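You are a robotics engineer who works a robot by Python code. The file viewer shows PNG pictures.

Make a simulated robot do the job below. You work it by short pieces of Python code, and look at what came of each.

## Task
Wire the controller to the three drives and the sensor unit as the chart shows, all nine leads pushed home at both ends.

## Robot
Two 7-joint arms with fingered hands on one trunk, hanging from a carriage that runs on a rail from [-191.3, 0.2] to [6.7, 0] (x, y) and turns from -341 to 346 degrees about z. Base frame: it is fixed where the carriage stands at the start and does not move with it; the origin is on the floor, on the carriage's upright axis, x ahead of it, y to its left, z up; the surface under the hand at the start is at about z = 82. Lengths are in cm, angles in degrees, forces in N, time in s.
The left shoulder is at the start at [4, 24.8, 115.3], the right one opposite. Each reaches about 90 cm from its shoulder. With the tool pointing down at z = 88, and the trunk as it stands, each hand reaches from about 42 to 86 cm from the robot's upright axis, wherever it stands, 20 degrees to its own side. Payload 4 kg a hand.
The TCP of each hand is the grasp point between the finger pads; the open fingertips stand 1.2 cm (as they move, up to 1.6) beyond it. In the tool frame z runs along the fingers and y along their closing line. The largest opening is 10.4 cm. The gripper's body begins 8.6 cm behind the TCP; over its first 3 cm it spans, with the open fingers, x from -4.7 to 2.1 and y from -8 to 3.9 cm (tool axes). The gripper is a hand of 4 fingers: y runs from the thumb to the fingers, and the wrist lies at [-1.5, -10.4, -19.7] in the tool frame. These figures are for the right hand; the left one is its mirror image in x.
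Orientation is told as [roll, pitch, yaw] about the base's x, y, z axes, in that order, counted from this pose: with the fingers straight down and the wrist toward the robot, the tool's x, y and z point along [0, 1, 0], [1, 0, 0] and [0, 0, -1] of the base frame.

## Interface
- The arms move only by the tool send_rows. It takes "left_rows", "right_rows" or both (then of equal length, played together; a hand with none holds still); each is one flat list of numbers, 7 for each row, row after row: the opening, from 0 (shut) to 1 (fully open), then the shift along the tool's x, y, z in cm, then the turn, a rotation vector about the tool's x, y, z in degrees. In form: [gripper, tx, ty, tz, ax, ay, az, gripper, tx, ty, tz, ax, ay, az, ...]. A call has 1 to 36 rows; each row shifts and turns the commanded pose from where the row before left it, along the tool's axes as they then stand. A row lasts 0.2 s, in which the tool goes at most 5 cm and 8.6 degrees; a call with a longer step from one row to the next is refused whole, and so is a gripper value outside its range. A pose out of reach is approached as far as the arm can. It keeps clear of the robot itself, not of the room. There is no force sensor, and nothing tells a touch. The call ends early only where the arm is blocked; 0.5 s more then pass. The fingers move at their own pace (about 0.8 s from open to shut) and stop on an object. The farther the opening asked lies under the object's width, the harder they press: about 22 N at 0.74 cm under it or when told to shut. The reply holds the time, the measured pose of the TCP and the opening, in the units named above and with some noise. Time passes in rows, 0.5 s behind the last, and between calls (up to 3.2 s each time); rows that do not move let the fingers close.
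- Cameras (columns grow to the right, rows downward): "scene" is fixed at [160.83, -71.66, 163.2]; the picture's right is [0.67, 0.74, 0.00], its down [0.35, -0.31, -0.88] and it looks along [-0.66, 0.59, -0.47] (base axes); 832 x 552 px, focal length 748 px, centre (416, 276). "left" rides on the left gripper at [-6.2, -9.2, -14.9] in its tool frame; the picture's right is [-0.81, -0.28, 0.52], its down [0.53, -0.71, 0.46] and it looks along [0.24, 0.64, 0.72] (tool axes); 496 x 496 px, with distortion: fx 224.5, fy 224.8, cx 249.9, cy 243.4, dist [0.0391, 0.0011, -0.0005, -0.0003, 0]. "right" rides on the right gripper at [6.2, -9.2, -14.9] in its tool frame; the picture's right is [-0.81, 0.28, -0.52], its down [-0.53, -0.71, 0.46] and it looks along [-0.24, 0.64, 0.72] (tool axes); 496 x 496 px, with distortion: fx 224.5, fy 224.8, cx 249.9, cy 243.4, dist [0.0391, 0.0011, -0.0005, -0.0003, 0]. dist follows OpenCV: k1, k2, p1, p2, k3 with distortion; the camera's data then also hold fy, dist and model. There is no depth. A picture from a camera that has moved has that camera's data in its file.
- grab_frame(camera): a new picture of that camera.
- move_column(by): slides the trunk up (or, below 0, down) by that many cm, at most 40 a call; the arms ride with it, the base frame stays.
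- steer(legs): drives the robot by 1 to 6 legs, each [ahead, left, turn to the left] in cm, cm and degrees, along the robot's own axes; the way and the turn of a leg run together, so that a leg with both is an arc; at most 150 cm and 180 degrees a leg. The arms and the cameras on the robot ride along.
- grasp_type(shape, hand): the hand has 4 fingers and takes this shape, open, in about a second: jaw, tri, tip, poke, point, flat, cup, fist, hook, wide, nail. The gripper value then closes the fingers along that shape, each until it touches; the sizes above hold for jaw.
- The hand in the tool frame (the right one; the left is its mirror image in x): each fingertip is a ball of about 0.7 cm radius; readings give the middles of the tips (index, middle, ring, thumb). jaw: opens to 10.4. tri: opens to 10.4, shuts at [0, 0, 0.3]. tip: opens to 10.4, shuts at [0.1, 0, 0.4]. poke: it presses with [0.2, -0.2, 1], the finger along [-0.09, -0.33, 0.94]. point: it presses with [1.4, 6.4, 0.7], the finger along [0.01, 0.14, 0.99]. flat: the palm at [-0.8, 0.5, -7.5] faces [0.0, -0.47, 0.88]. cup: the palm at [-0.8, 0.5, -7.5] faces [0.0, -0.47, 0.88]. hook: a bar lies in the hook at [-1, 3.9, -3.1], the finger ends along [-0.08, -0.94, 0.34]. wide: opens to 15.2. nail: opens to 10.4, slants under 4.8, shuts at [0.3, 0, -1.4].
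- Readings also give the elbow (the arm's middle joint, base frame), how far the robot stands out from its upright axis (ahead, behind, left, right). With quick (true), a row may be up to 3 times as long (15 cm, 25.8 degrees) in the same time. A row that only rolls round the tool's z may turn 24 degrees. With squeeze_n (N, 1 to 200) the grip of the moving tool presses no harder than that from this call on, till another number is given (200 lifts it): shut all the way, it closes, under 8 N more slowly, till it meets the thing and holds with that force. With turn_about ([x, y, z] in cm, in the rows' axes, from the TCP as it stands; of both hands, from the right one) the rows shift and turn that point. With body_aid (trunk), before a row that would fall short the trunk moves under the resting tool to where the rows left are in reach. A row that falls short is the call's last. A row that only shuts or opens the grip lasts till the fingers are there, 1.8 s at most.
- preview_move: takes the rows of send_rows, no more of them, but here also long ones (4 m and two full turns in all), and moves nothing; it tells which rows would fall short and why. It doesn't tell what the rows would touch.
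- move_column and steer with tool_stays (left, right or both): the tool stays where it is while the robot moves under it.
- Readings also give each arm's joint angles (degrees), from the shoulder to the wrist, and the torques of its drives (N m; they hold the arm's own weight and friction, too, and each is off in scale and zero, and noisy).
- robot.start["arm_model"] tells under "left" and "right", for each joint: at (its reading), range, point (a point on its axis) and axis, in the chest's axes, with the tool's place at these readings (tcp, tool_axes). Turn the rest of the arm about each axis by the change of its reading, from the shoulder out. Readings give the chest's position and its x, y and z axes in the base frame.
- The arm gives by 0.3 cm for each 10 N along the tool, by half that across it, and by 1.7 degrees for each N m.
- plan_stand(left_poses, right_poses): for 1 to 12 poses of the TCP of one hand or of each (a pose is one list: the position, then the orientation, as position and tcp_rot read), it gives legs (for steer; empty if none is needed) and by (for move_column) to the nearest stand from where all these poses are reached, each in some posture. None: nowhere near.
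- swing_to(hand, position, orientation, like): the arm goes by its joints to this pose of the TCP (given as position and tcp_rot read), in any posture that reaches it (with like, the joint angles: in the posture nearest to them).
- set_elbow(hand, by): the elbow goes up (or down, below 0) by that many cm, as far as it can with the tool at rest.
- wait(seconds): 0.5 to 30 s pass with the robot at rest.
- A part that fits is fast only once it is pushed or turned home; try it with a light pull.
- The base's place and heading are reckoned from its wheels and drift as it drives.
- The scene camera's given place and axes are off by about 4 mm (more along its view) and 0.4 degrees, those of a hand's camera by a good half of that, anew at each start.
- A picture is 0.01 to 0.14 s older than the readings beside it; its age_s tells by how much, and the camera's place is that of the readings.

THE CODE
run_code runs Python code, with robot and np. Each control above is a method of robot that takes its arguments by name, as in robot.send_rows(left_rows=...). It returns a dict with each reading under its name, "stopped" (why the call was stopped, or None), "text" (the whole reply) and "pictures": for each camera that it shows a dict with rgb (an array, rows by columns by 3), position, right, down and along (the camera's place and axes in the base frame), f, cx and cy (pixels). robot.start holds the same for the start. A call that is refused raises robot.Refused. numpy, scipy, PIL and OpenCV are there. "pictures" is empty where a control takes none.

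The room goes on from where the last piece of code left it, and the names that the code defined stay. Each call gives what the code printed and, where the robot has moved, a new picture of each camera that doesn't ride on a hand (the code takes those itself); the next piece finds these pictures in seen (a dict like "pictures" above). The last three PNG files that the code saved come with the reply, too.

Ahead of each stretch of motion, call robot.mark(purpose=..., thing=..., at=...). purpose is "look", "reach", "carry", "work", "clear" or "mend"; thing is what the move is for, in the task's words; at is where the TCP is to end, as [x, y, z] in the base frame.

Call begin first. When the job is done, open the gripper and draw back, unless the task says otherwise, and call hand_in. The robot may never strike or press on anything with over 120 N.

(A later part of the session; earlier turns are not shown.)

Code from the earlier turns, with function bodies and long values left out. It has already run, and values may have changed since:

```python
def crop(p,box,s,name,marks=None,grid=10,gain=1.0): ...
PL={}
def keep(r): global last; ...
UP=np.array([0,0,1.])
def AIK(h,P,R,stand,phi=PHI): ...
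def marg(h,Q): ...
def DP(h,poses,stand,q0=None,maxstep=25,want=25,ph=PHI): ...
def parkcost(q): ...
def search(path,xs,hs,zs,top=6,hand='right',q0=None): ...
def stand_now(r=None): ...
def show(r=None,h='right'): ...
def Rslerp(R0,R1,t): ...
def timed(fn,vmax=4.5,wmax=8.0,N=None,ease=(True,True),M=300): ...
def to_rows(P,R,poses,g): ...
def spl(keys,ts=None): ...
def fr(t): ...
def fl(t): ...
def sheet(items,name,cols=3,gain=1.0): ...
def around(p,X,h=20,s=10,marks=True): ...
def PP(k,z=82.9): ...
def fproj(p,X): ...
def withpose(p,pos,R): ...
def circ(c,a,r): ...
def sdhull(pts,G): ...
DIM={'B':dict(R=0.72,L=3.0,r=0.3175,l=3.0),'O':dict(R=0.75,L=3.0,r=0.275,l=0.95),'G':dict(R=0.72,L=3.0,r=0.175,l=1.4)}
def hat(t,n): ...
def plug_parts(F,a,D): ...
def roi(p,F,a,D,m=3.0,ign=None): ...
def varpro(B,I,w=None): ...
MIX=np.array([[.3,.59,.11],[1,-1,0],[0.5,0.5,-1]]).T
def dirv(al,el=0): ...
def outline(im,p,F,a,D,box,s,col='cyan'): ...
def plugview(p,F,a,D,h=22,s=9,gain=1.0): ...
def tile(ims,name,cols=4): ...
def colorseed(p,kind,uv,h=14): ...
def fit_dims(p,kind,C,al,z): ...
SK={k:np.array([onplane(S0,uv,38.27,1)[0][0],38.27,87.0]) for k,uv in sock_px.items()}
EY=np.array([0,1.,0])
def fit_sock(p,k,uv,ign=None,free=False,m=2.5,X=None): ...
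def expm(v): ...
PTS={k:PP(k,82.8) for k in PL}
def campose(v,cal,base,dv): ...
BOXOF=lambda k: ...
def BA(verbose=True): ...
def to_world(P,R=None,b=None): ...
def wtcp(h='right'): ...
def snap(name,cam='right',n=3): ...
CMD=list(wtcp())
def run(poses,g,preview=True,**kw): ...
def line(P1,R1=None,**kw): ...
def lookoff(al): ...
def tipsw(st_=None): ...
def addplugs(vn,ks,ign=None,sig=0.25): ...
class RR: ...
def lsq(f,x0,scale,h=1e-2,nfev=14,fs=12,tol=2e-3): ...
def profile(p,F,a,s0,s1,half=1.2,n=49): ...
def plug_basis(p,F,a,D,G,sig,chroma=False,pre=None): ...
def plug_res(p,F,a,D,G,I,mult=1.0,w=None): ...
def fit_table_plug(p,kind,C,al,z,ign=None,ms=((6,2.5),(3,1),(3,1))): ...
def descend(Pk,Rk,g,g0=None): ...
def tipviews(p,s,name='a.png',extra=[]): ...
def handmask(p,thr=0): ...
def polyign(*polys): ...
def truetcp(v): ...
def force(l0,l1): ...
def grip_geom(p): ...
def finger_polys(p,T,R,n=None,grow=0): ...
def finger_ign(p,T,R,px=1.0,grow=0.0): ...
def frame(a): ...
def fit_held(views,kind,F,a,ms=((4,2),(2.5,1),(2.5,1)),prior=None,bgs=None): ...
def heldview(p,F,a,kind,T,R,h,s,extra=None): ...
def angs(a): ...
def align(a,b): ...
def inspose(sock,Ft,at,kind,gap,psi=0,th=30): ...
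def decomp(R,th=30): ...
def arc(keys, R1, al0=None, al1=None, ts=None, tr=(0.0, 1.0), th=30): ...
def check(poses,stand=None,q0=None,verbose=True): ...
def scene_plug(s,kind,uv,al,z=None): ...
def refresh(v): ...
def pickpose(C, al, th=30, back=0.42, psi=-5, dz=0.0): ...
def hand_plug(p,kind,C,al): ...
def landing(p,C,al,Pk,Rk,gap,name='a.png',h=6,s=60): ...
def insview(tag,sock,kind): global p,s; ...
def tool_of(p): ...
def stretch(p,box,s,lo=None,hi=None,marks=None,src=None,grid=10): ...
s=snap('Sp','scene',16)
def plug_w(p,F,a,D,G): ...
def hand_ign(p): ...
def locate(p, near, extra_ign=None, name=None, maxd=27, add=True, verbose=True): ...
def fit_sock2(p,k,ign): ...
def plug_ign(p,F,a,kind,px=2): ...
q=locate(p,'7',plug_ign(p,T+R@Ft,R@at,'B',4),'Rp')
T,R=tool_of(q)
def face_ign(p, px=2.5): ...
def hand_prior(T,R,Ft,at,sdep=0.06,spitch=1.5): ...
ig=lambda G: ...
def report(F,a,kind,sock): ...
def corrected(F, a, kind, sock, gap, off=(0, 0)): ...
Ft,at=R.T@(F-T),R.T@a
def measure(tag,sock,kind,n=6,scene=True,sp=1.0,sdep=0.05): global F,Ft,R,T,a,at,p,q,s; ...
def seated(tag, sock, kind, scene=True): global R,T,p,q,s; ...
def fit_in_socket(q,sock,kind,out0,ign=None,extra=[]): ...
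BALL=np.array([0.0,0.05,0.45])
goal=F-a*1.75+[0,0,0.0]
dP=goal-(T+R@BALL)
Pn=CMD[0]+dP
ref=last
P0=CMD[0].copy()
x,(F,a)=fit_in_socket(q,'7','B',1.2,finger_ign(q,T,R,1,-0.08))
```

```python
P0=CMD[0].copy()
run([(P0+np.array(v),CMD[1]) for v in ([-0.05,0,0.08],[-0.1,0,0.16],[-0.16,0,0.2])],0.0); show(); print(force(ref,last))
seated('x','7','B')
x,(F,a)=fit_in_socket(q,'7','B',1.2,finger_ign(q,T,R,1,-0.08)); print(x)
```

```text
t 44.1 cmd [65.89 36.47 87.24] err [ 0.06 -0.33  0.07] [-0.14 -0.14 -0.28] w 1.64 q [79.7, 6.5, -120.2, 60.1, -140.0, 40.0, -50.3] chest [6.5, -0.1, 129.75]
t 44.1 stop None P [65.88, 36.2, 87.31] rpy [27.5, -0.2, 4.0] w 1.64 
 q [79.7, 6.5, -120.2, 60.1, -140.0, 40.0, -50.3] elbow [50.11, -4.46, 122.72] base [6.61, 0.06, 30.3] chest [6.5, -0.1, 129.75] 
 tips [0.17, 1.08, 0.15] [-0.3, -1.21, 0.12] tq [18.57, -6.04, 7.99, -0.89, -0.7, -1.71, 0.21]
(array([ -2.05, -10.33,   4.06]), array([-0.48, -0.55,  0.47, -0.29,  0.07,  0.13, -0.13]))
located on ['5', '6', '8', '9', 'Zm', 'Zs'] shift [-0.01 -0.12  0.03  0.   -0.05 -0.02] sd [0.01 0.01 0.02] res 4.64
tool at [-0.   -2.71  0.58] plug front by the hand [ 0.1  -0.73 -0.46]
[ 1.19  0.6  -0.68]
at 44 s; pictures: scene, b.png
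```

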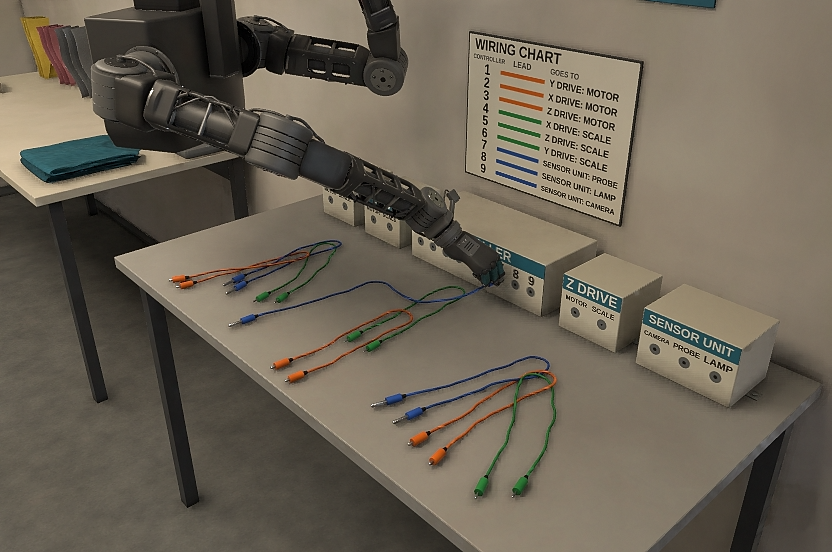

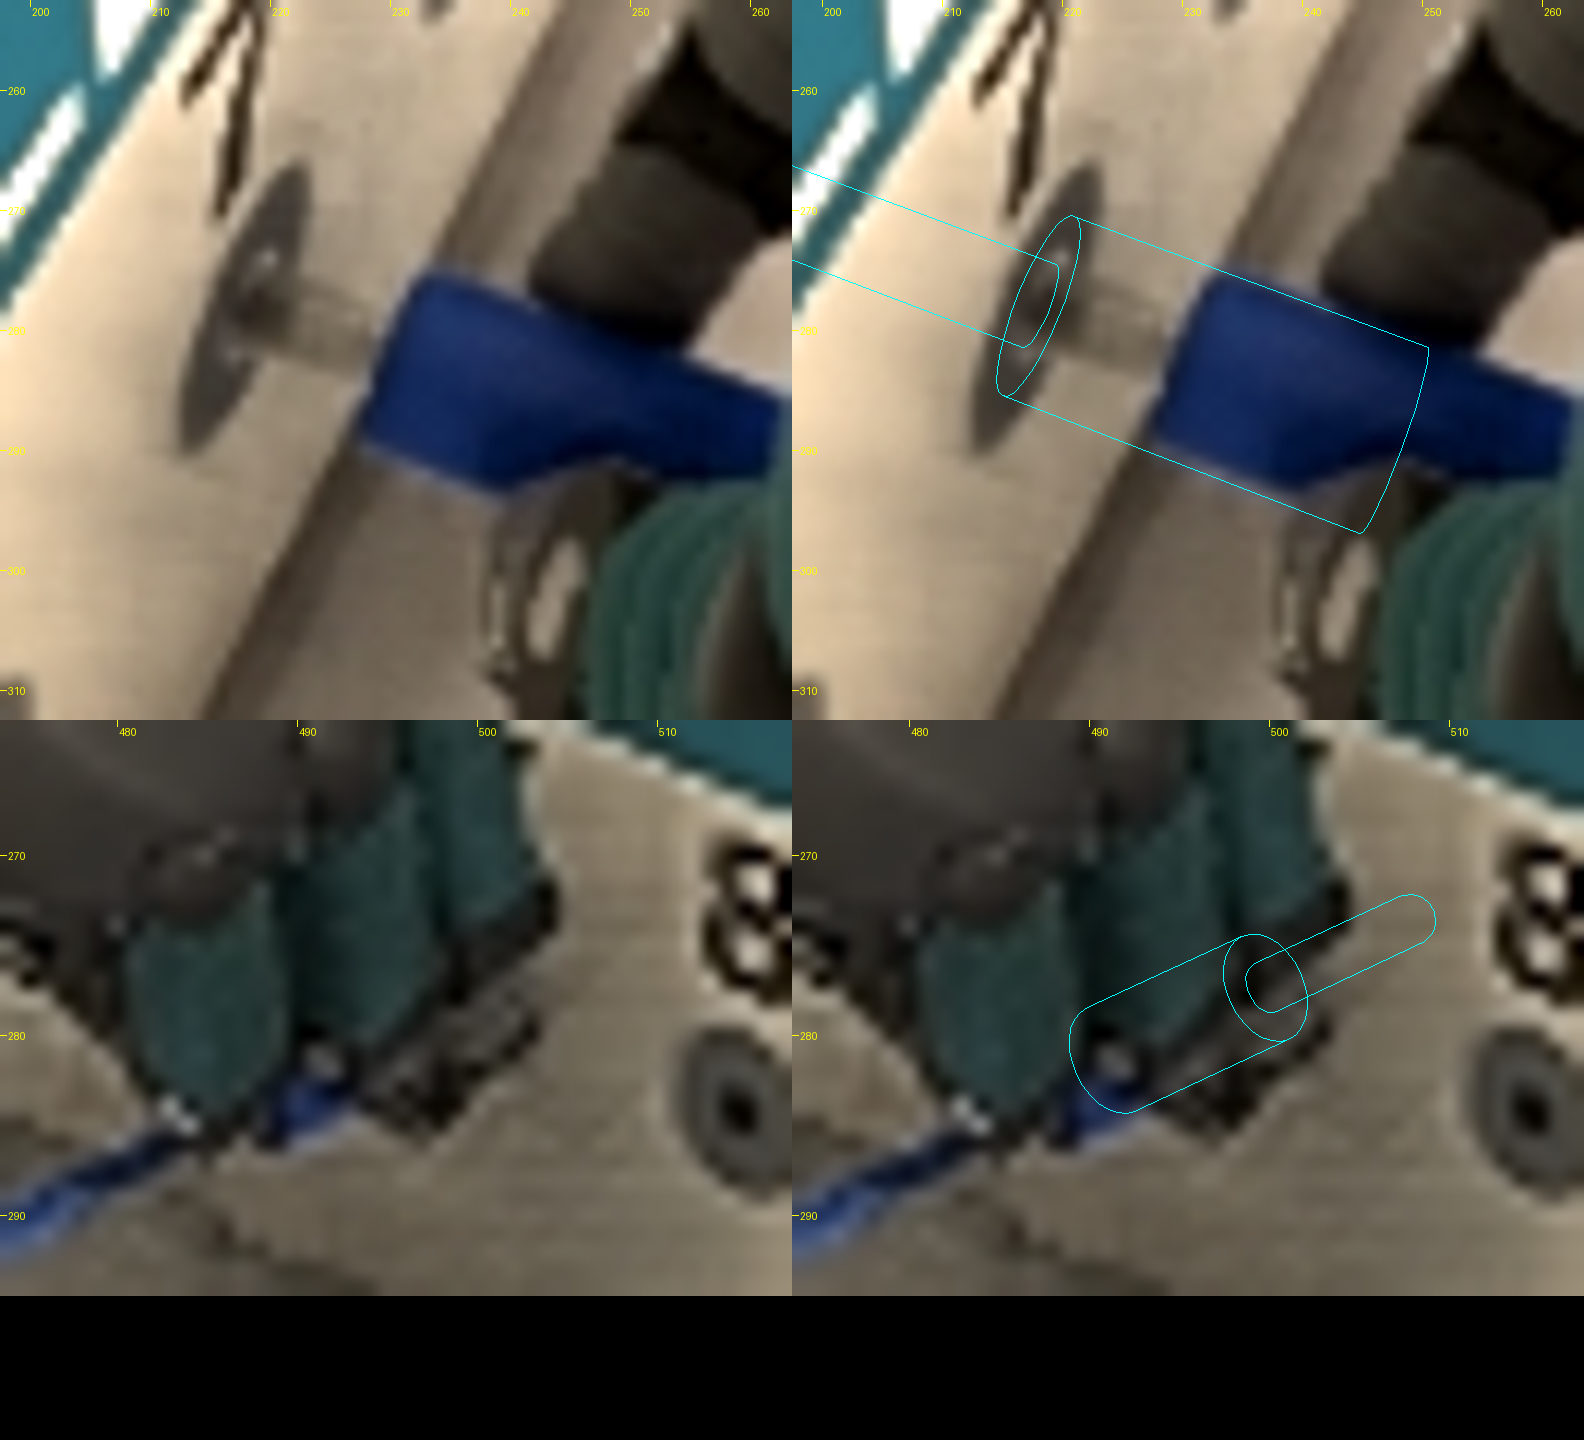

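```python
P0=CMD[0].copy()
run([(P0+np.array(v),CMD[1]) for v in ([-0.03,0.35,0.05],[-0.05,0.8,0.08],[-0.05,1.2,0.08],[-0.05,1.5,0.08])],0.0); show(); print(force(ref,last))
seated('y','7','B')
x,(F,a)=fit_in_socket(q,'7','B',0.3,finger_ign(q,T,R,1,-0.08)); print(x)
```

```text
t 45.3 cmd [65.84 37.97 87.32] err [ 0.21 -0.98 -0.02] [-0.54 -0.16 -0.58] w 1.69 q [79.1, 4.2, -119.8, 56.6, -137.8, 39.8, -52.5] chest [6.39, -0.28, 129.95]
t 45.3 stop None P [65.98, 37.05, 87.3] rpy [27.1, -0.2, 3.7] w 1.69 
 q [79.1, 4.2, -119.8, 56.6, -137.8, 39.8, -52.5] elbow [49.69, -3.18, 122.4] base [6.6, 0.06, 30.3] chest [6.39, -0.28, 129.95] 
 tips [0.04, 0.95, 0.23] [-0.68, -1.26, -0.01] tq [19.53, -9.21, 9.96, -0.36, -1.0, -3.4, 0.43]
(array([ -4.61, -21.87,   7.75]), array([-0.45,  0.27,  0.51, -0.2 ,  0.09, -0.01, -0.17]))
located on ['5', '6', '8', '9', 'Zm', 'Zs'] shift [-0.02 -0.09  0.01  0.   -0.11 -0.05] sd [0.01 0.01 0.02] res 6.48
tool at [ 0.05 -1.85  0.6 ] plug front by the hand [ 0.17  0.12 -0.44]
[ 1.06  0.29 -0.21]
at 45 s; pictures: scene, b.png
```

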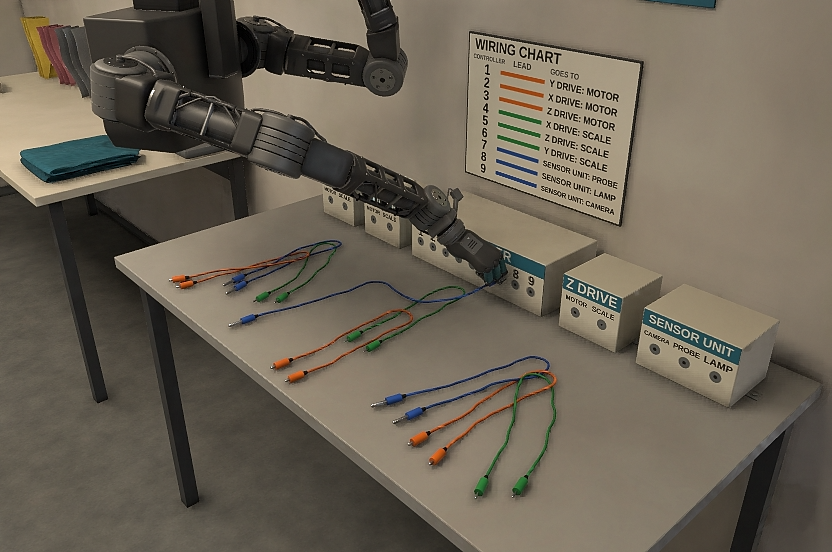

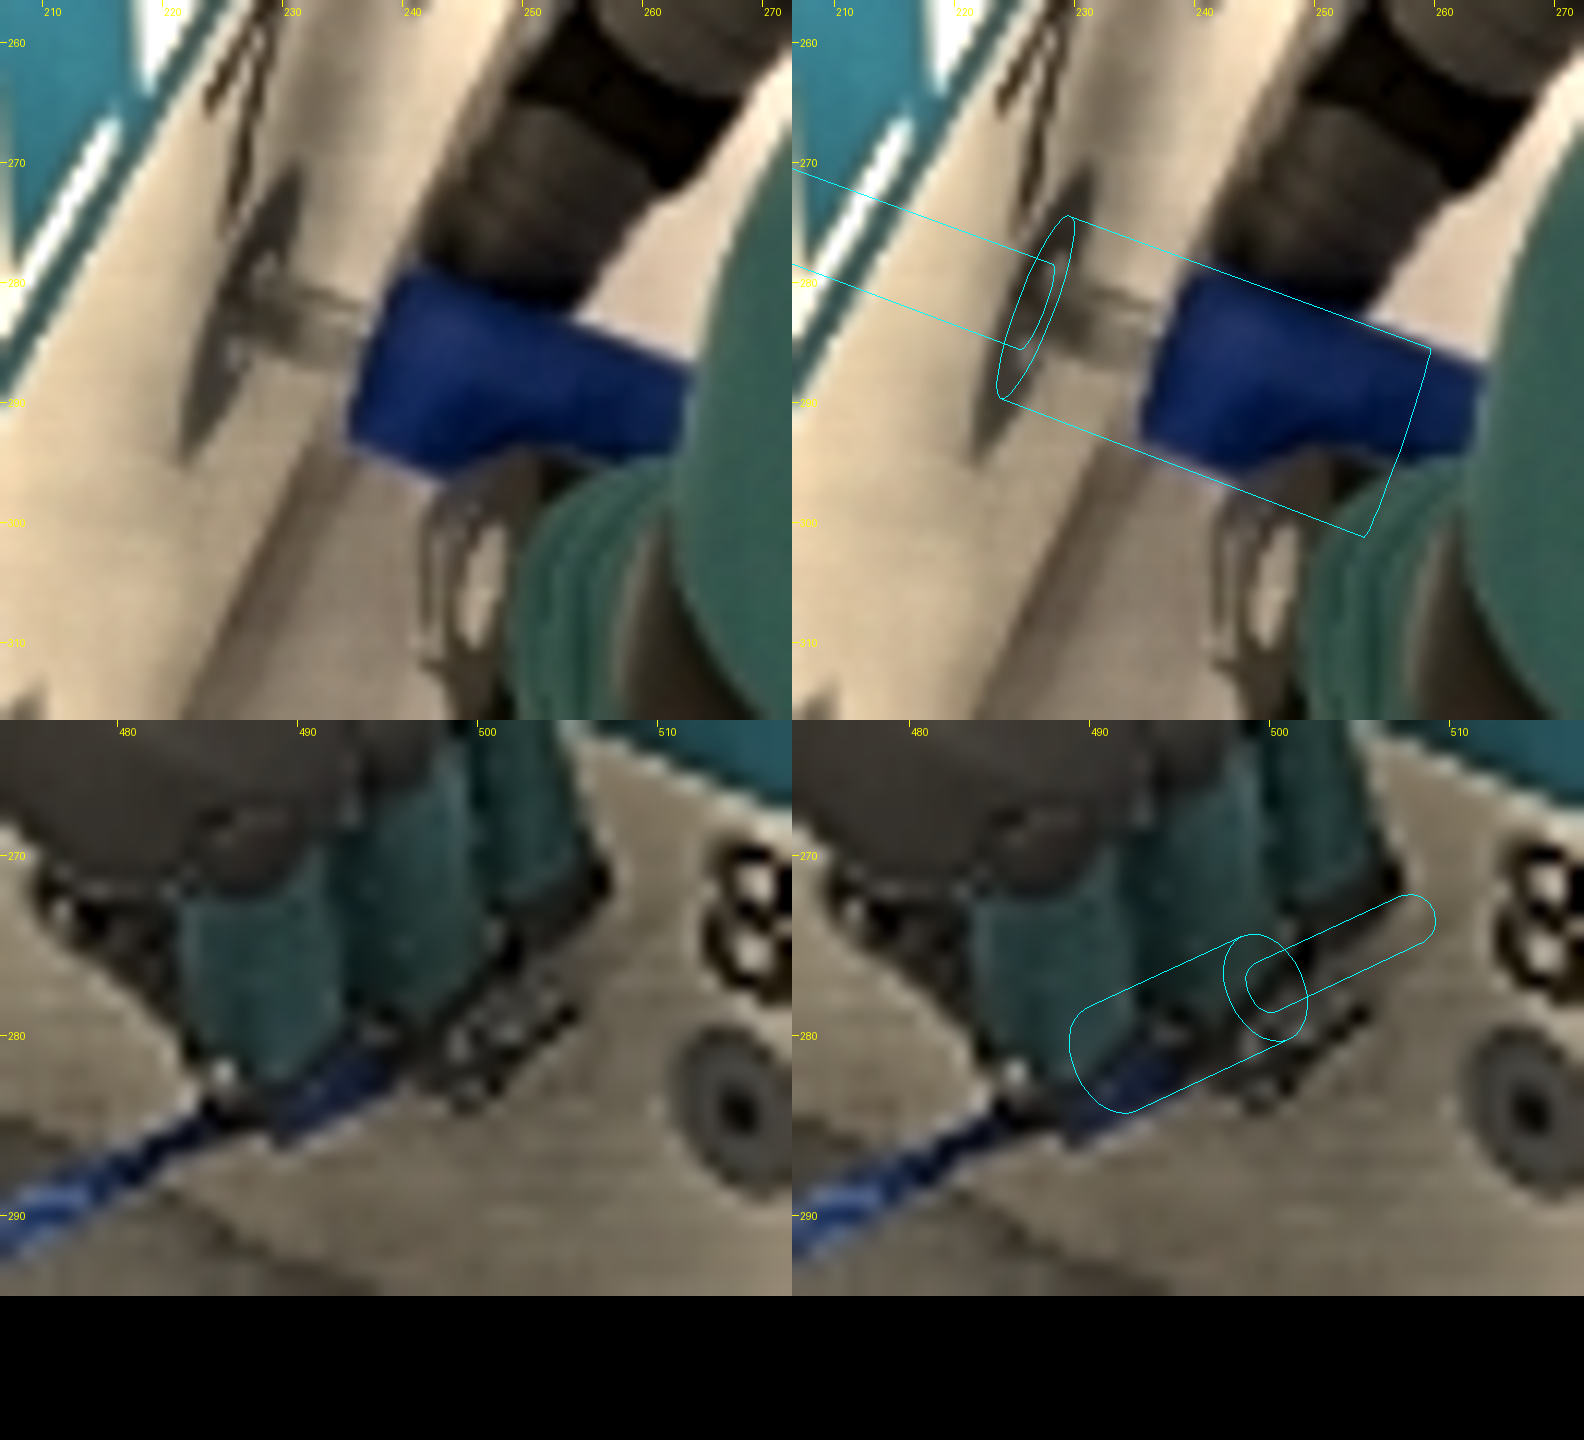

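```python
P0=CMD[0].copy()
run([(P0+np.array(v),CMD[1]) for v in ([-0.12,0,0],[-0.27,0,0])],0.0); show(); print(force(ref,last))
seated('z','7','B')
x,(F,a)=fit_in_socket(q,'7','B',0.6,finger_ign(q,T,R,1,-0.08)); print(x)
```

```text
t 45.8 cmd [65.57 37.97 87.32] err [ 0.37 -0.41  0.01] [-0.23 -0.24 -0.48] w 1.65 q [78.9, 3.8, -119.7, 56.2, -138.0, 39.7, -52.3] chest [6.42, -0.11, 129.73]
t 45.8 stop None P [65.87, 37.62, 87.33] rpy [27.4, -0.3, 3.8] w 1.65 
 q [78.9, 3.8, -119.7, 56.2, -138.0, 39.7, -52.3] elbow [49.32, -2.94, 121.98] base [6.61, 0.06, 30.3] chest [6.42, -0.11, 129.73] 
 tips [0.11, 1.1, 0.16] [-0.51, -1.18, 0.06] tq [18.73, -7.82, 8.27, 0.78, -0.56, -2.02, 0.2]
(array([ 1.93, -8.3 ,  1.16]), array([-0.32, -0.82,  0.24, -0.23, -0.02,  0.15, -0.11]))
located on ['5', '6', '9', 'Zm'] shift [-0.1   0.01  0.02 -0.    0.04 -0.12] sd [0.01 0.01 0.02] res 0.12
tool at [-0.04 -1.26  0.65] plug front by the hand [ 0.08  0.71 -0.39]
[ 0.35 -0.05  0.04]
at 46 s; pictures: scene, b.png
```

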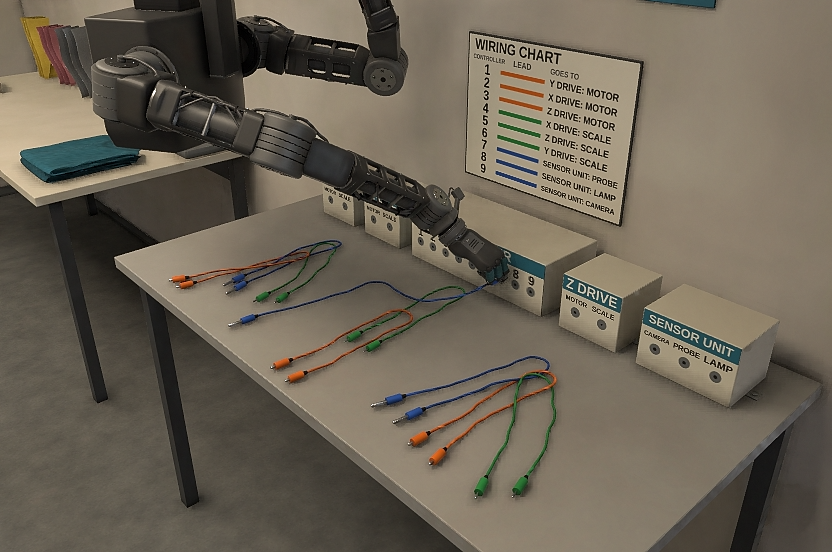

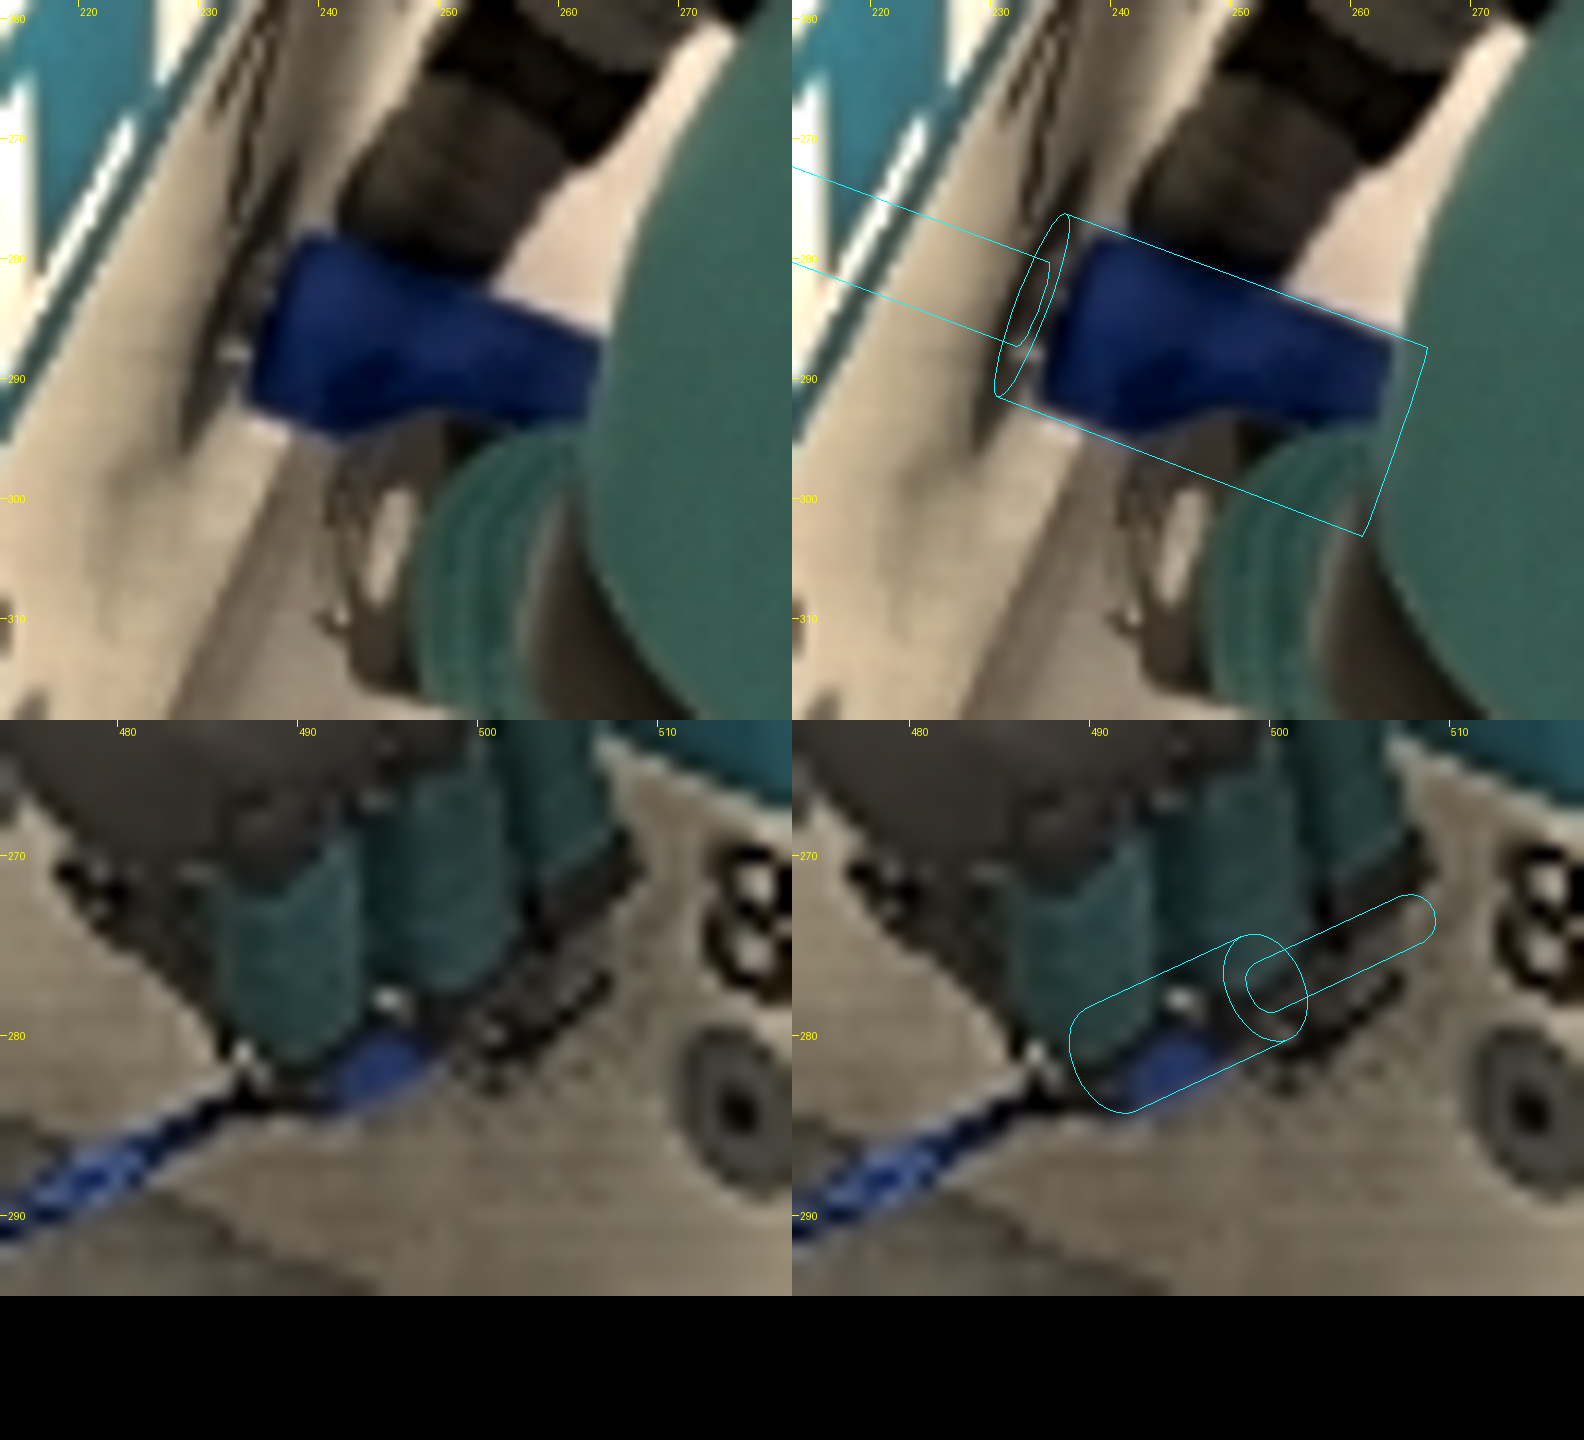

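```python
P0=CMD[0].copy()
run([(P0+np.array(v),CMD[1]) for v in ([-0.04,0.3,0],[-0.1,0.6,0],[-0.14,0.8,0])],0.0); show(); print(force(ref,last))
seated('aa','7','B')
x,(F,a)=fit_in_socket(q,'7','B',0.1,finger_ign(q,T,R,1,-0.08)); print(x)
```

```text
t 46.7 cmd [65.43 38.77 87.32] err [ 0.48 -0.86 -0.08] [-0.43 -0.36 -0.58] w 1.65 q [78.6, 2.5, -119.5, 54.4, -137.2, 39.8, -53.1] chest [6.51, -0.23, 129.77]
t 46.7 stop None P [65.84, 37.97, 87.24] rpy [27.2, -0.4, 3.7] w 1.65 
 q [78.6, 2.5, -119.5, 54.4, -137.2, 39.8, -53.1] elbow [49.04, -2.3, 122.11] base [6.6, 0.06, 30.2] chest [6.51, -0.23, 129.77] 
 tips [0.11, 1.1, 0.16] [-0.56, -1.14, -0.05] tq [18.8, -10.4, 9.0, 0.76, -0.57, -3.32, 0.29]
(array([ -1.42, -18.73,   6.87]), array([ 0.11, -0.54,  0.08, -0.39,  0.17,  0.02, -0.21]))
located on ['5', '6', 'Zm', 'Zs'] shift [ 0.03  0.03  0.03  0.   -0.34 -0.12] sd [0.01 0.01 0.03] res 10.16
tool at [-0.09 -0.89  0.68] plug front by the hand [ 0.04  1.07 -0.37]
[ 0.05 -0.52  0.24]
at 47 s; pictures: scene, b.png
```

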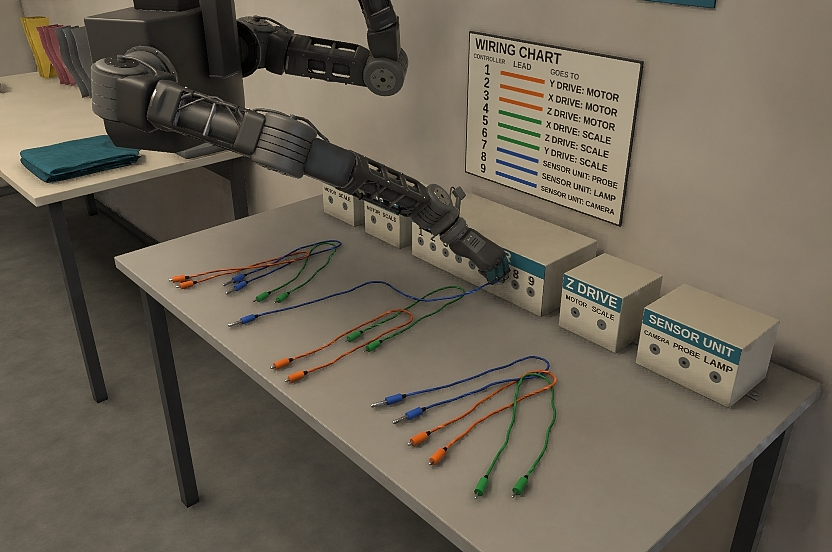

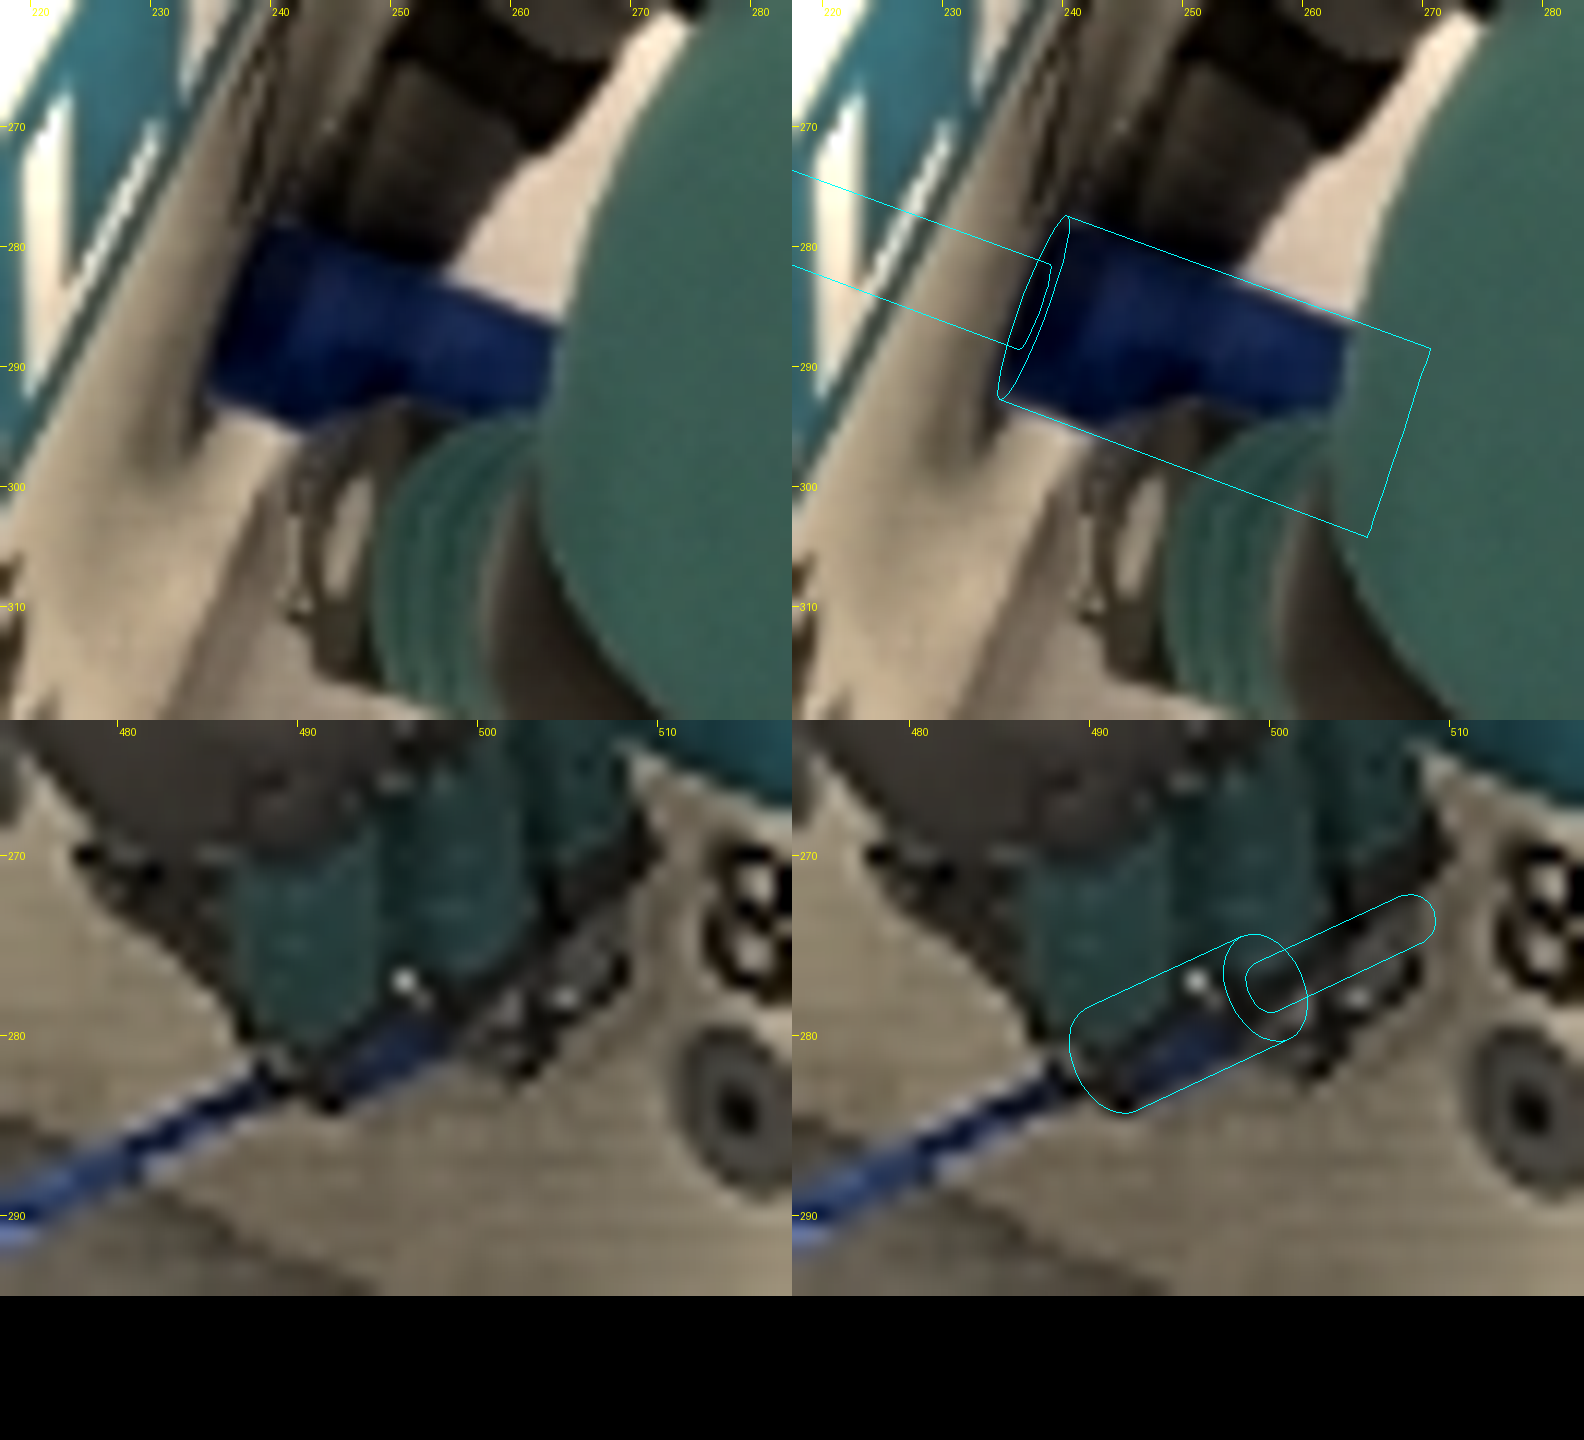

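```python
P0=CMD[0].copy(); Rr=CMD[1]
robot.mark(purpose='work',thing='light pull on the blue plug in controller 7',at=[65.9,37.35,87.25])
run([(np.array(v),Rr) for v in ([65.7,38.1,87.28],[65.92,37.6,87.25],[65.95,37.35,87.25])],0.0); show(); print(force(ref,last))
robot.mark(purpose='clear',thing='blue plug in controller 7',at=[65.9,32.5,89.5])
P0=CMD[0].copy()
run([(P0,Rr),(P0+[0,-0.8,0.5],Rr),(P0+[0,-2.5,1.6],Rr),(P0+[0,-4.5,2.5],Rr)],0.22); show()
seated('ab','7','B')
x,(F,a)=fit_in_socket(q,'7','B',0.1,None); print(x)
x,(F,a)=fit_in_socket(q,'7','B',0.1,None,[(s,finger_ign(s,T,R))]); print(x)
```

```text
t 47.4 cmd [65.95 37.35 87.25] err [-0.15  0.35  0.21] [ 0.27 -0.21 -0.08] w 1.61 q [78.9, 4.2, -119.6, 56.7, -138.6, 39.2, -52.0] chest [6.38, -0.13, 129.8]
t 47.4 stop None P [65.74, 37.76, 87.46] rpy [27.9, -0.3, 4.2] w 1.61 
 q [78.9, 4.2, -119.6, 56.7, -138.6, 39.2, -52.0] elbow [49.7, -3.01, 121.58] base [6.6, 0.06, 30.3] chest [6.38, -0.13, 129.8] 
 tips [0.2, 1.03, 0.26] [-0.42, -1.31, 0.08] tq [17.76, -2.57, 5.48, -0.83, -0.31, -0.56, 0.03]
(array([ 0.32, -0.51,  1.63]), array([ 0.09, -0.43, -0.01, -0.17,  0.07,  0.04, -0.07]))
t 49.1 cmd [65.95 32.85 89.75] err [-0.02  0.27  0.25] [ 0.26 -0.11  0.02] w 2.13 q [83.8, 14.3, -119.9, 72.5, -142.7, 42.8, -47.8] chest [6.33, -0.14, 129.81]
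t 49.1 stop None P [65.87, 33.18, 90.0] rpy [27.9, -0.2, 4.3] w 2.13 
 q [83.8, 14.3, -119.9, 72.5, -142.7, 42.8, -47.8] elbow [52.11, -8.15, 124.86] base [6.6, 0.06, 30.3] chest [6.33, -0.14, 129.81] 
 tips [0.02, 1.7, 0.46] [-0.02, -1.85, 0.32] tq [18.42, -0.31, 6.42, -2.02, -0.4, -0.16, -0.03]
located on ['4', '5', '6', '8', '9', 'Zm', 'Zs'] shift [-0.06 -0.07 -0.04 -0.    0.01 -0.12] sd [0.01 0.01 0.01] res 0.06
tool at [-0.05 -5.8   3.15] plug front by the hand [ 0.04 -3.82  2.12]
[-0.05  1.57  5.01]
[ 0.   -0.67  0.41]
at 49 s; pictures: scene, b.png
```

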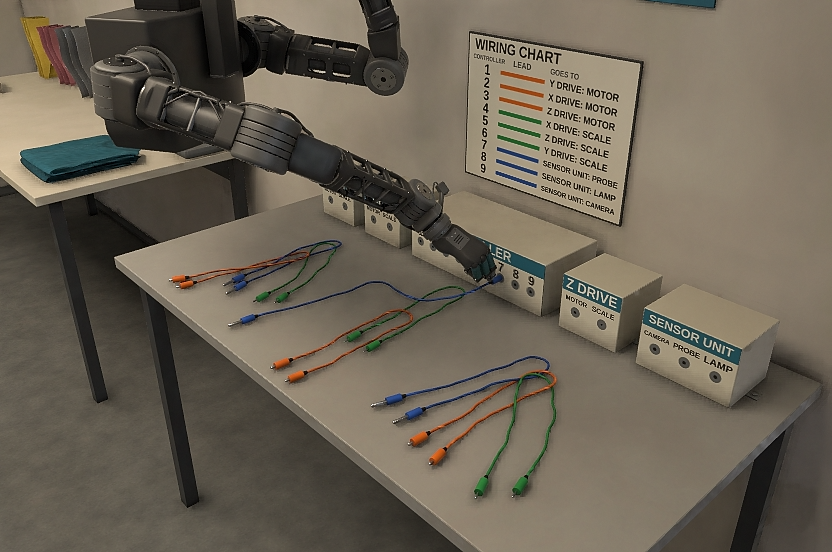

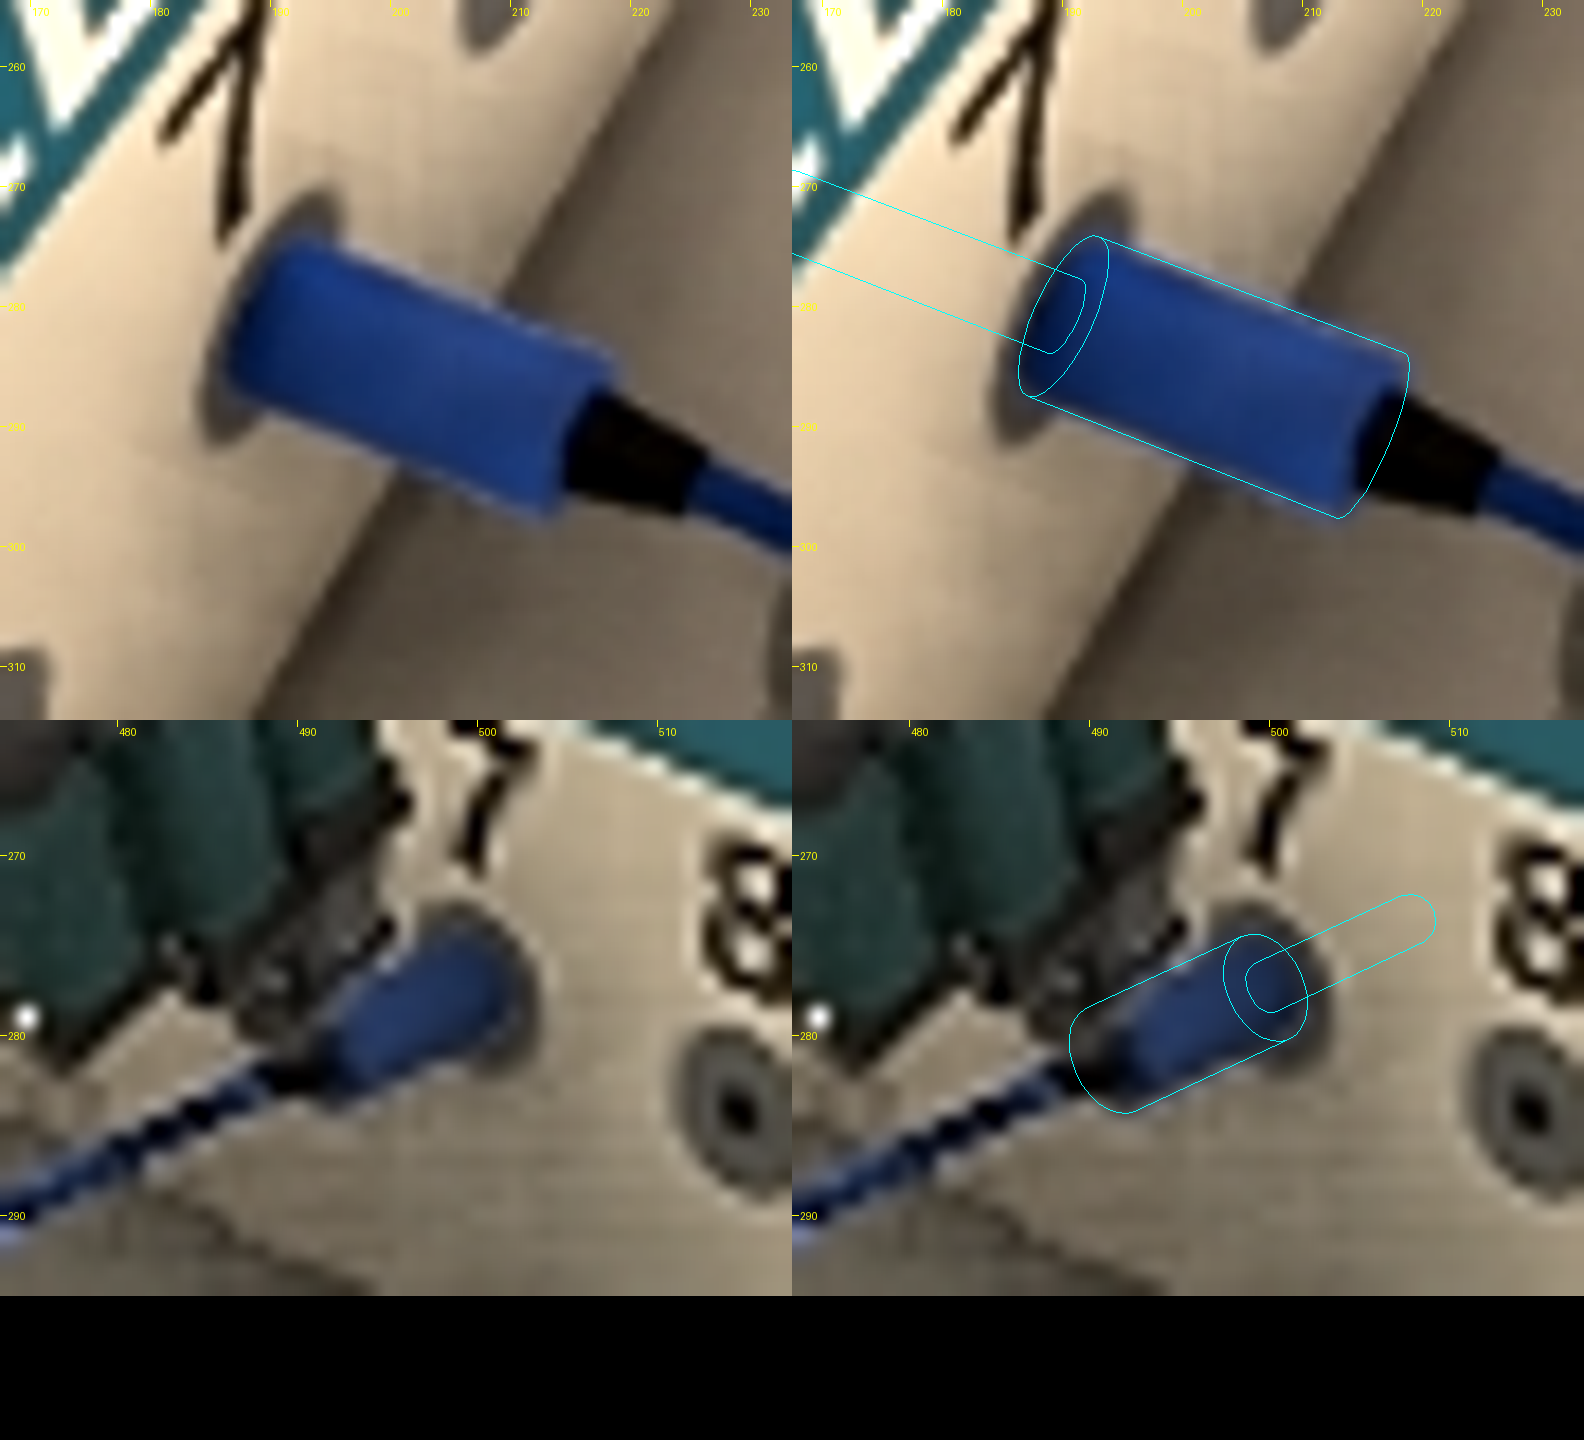

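```python
ERR=np.array([-0.12,0.15,0.14])
s=snap('Sac','scene',4)
for k in ['G1a','G1b','B2a']:
    C,al,e=scene_plug(s,k[0],fproj(s,PTS[k])[0],PL[k][1]); print(k,C,al,e,PTS[k])
C,al=PTS['G1b'].copy(),-71.
Pk,Rk_=pickpose(C,al,psi=-1); PLK=Pk+lookoff(al)+UP*1.0-ERR
poses=arc([[58,24,95],[44,12,94],PLK],Rk_,90,al)
check(poses)
Pi,Ri=inspose('4',Ft,at,'G',1.5); sv=list(CMD); CMD[:]=[Pk,Rk_]; pp=arc([[38,8,92],[46,22,94],Pi],Ri,al,90); CMD[:]=sv
check(poses+pp)
robot.mark(purpose='reach',thing='green lead',at=[float(v) for v in Pk])
keep(robot.grasp_type(shape='nail',hand='right')); show()
run(poses,np.interp(np.arange(len(poses)),[0,len(poses)*0.6],[1,0.23])); show(); print(last['right_fingertips'])
p=snap('Rad'); s=snap('Sad','scene',6); tipviews(p,s,extra=[crop(p,(140,190,340,390),4,None,gain=1.4)])
```

```text
G1a [31.19 -0.34 82.39] -76.47353078464805 4.2594524064221195 [31.19 -0.33 82.38]
G1b [34.48  2.24 82.39] -78.09290041843977 4.686696691394263 [34.41  2.72 82.38]
B2a [37.42 -7.86 82.39] -94.02115832567212 4.893759106858746 [37.34 -7.85 82.38]
n 22 cost 692 margin 17 clear arm/hand/trunk [14.38  6.01 13.43] other arm 16.2 end q [  83.   11. -123.   93.  -60.   82.   94.]
n 44 cost 1460 margin 14 clear arm/hand/trunk [13.22  2.68 12.91] other arm 13.8 end q [  85.    7. -126.   87. -150.   57.  -26.]
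t 50.0 stop None P [65.88, 33.22, 90.01] rpy [27.9, -0.2, 4.3] w 10.07 
 q [83.9, 14.2, -119.9, 72.4, -142.5, 42.8, -48.0] elbow [52.11, -8.15, 124.86] base [6.6, 0.06, 30.3] chest [6.33, -0.15, 129.81] 
 tips [-0.06, 5.68, 0.24] [-0.01, -5.89, 0.15] tq [17.84, -0.47, 6.97, -2.11, -0.48, -0.1, 0.07]
t 54.9 cmd [34.63  6.62 87.53] err [-0.18 -0.15  0.17] [-0.06 -0.13  0.33] w 2.37 q [75.7, 14.6, -114.3, 93.9, -67.9, 88.9, 98.2] chest [6.46, -0.01, 129.57]
t 54.9 stop None P [34.37, 6.55, 87.7] rpy [30.1, 1.1, -160.7] w 2.37 
 q [75.7, 14.6, -114.3, 93.9, -67.9, 88.9, 98.2] elbow [51.78, -9.02, 120.54] base [6.6, 0.06, 30.3] chest [6.46, -0.01, 129.57] 
 tips [0.23, 1.9, -1.39] [0.25, -2.08, -1.46] tq [14.2, -0.78, 6.05, 1.01, 0.62, 0.46, 0.02]
[[0.23, 1.9, -1.39], [-0.9, -0.47, -4.74], [-2.49, -0.75, -5.47], [0.25, -2.08, -1.46]]
at 55 s; pictures: scene, a.png
```

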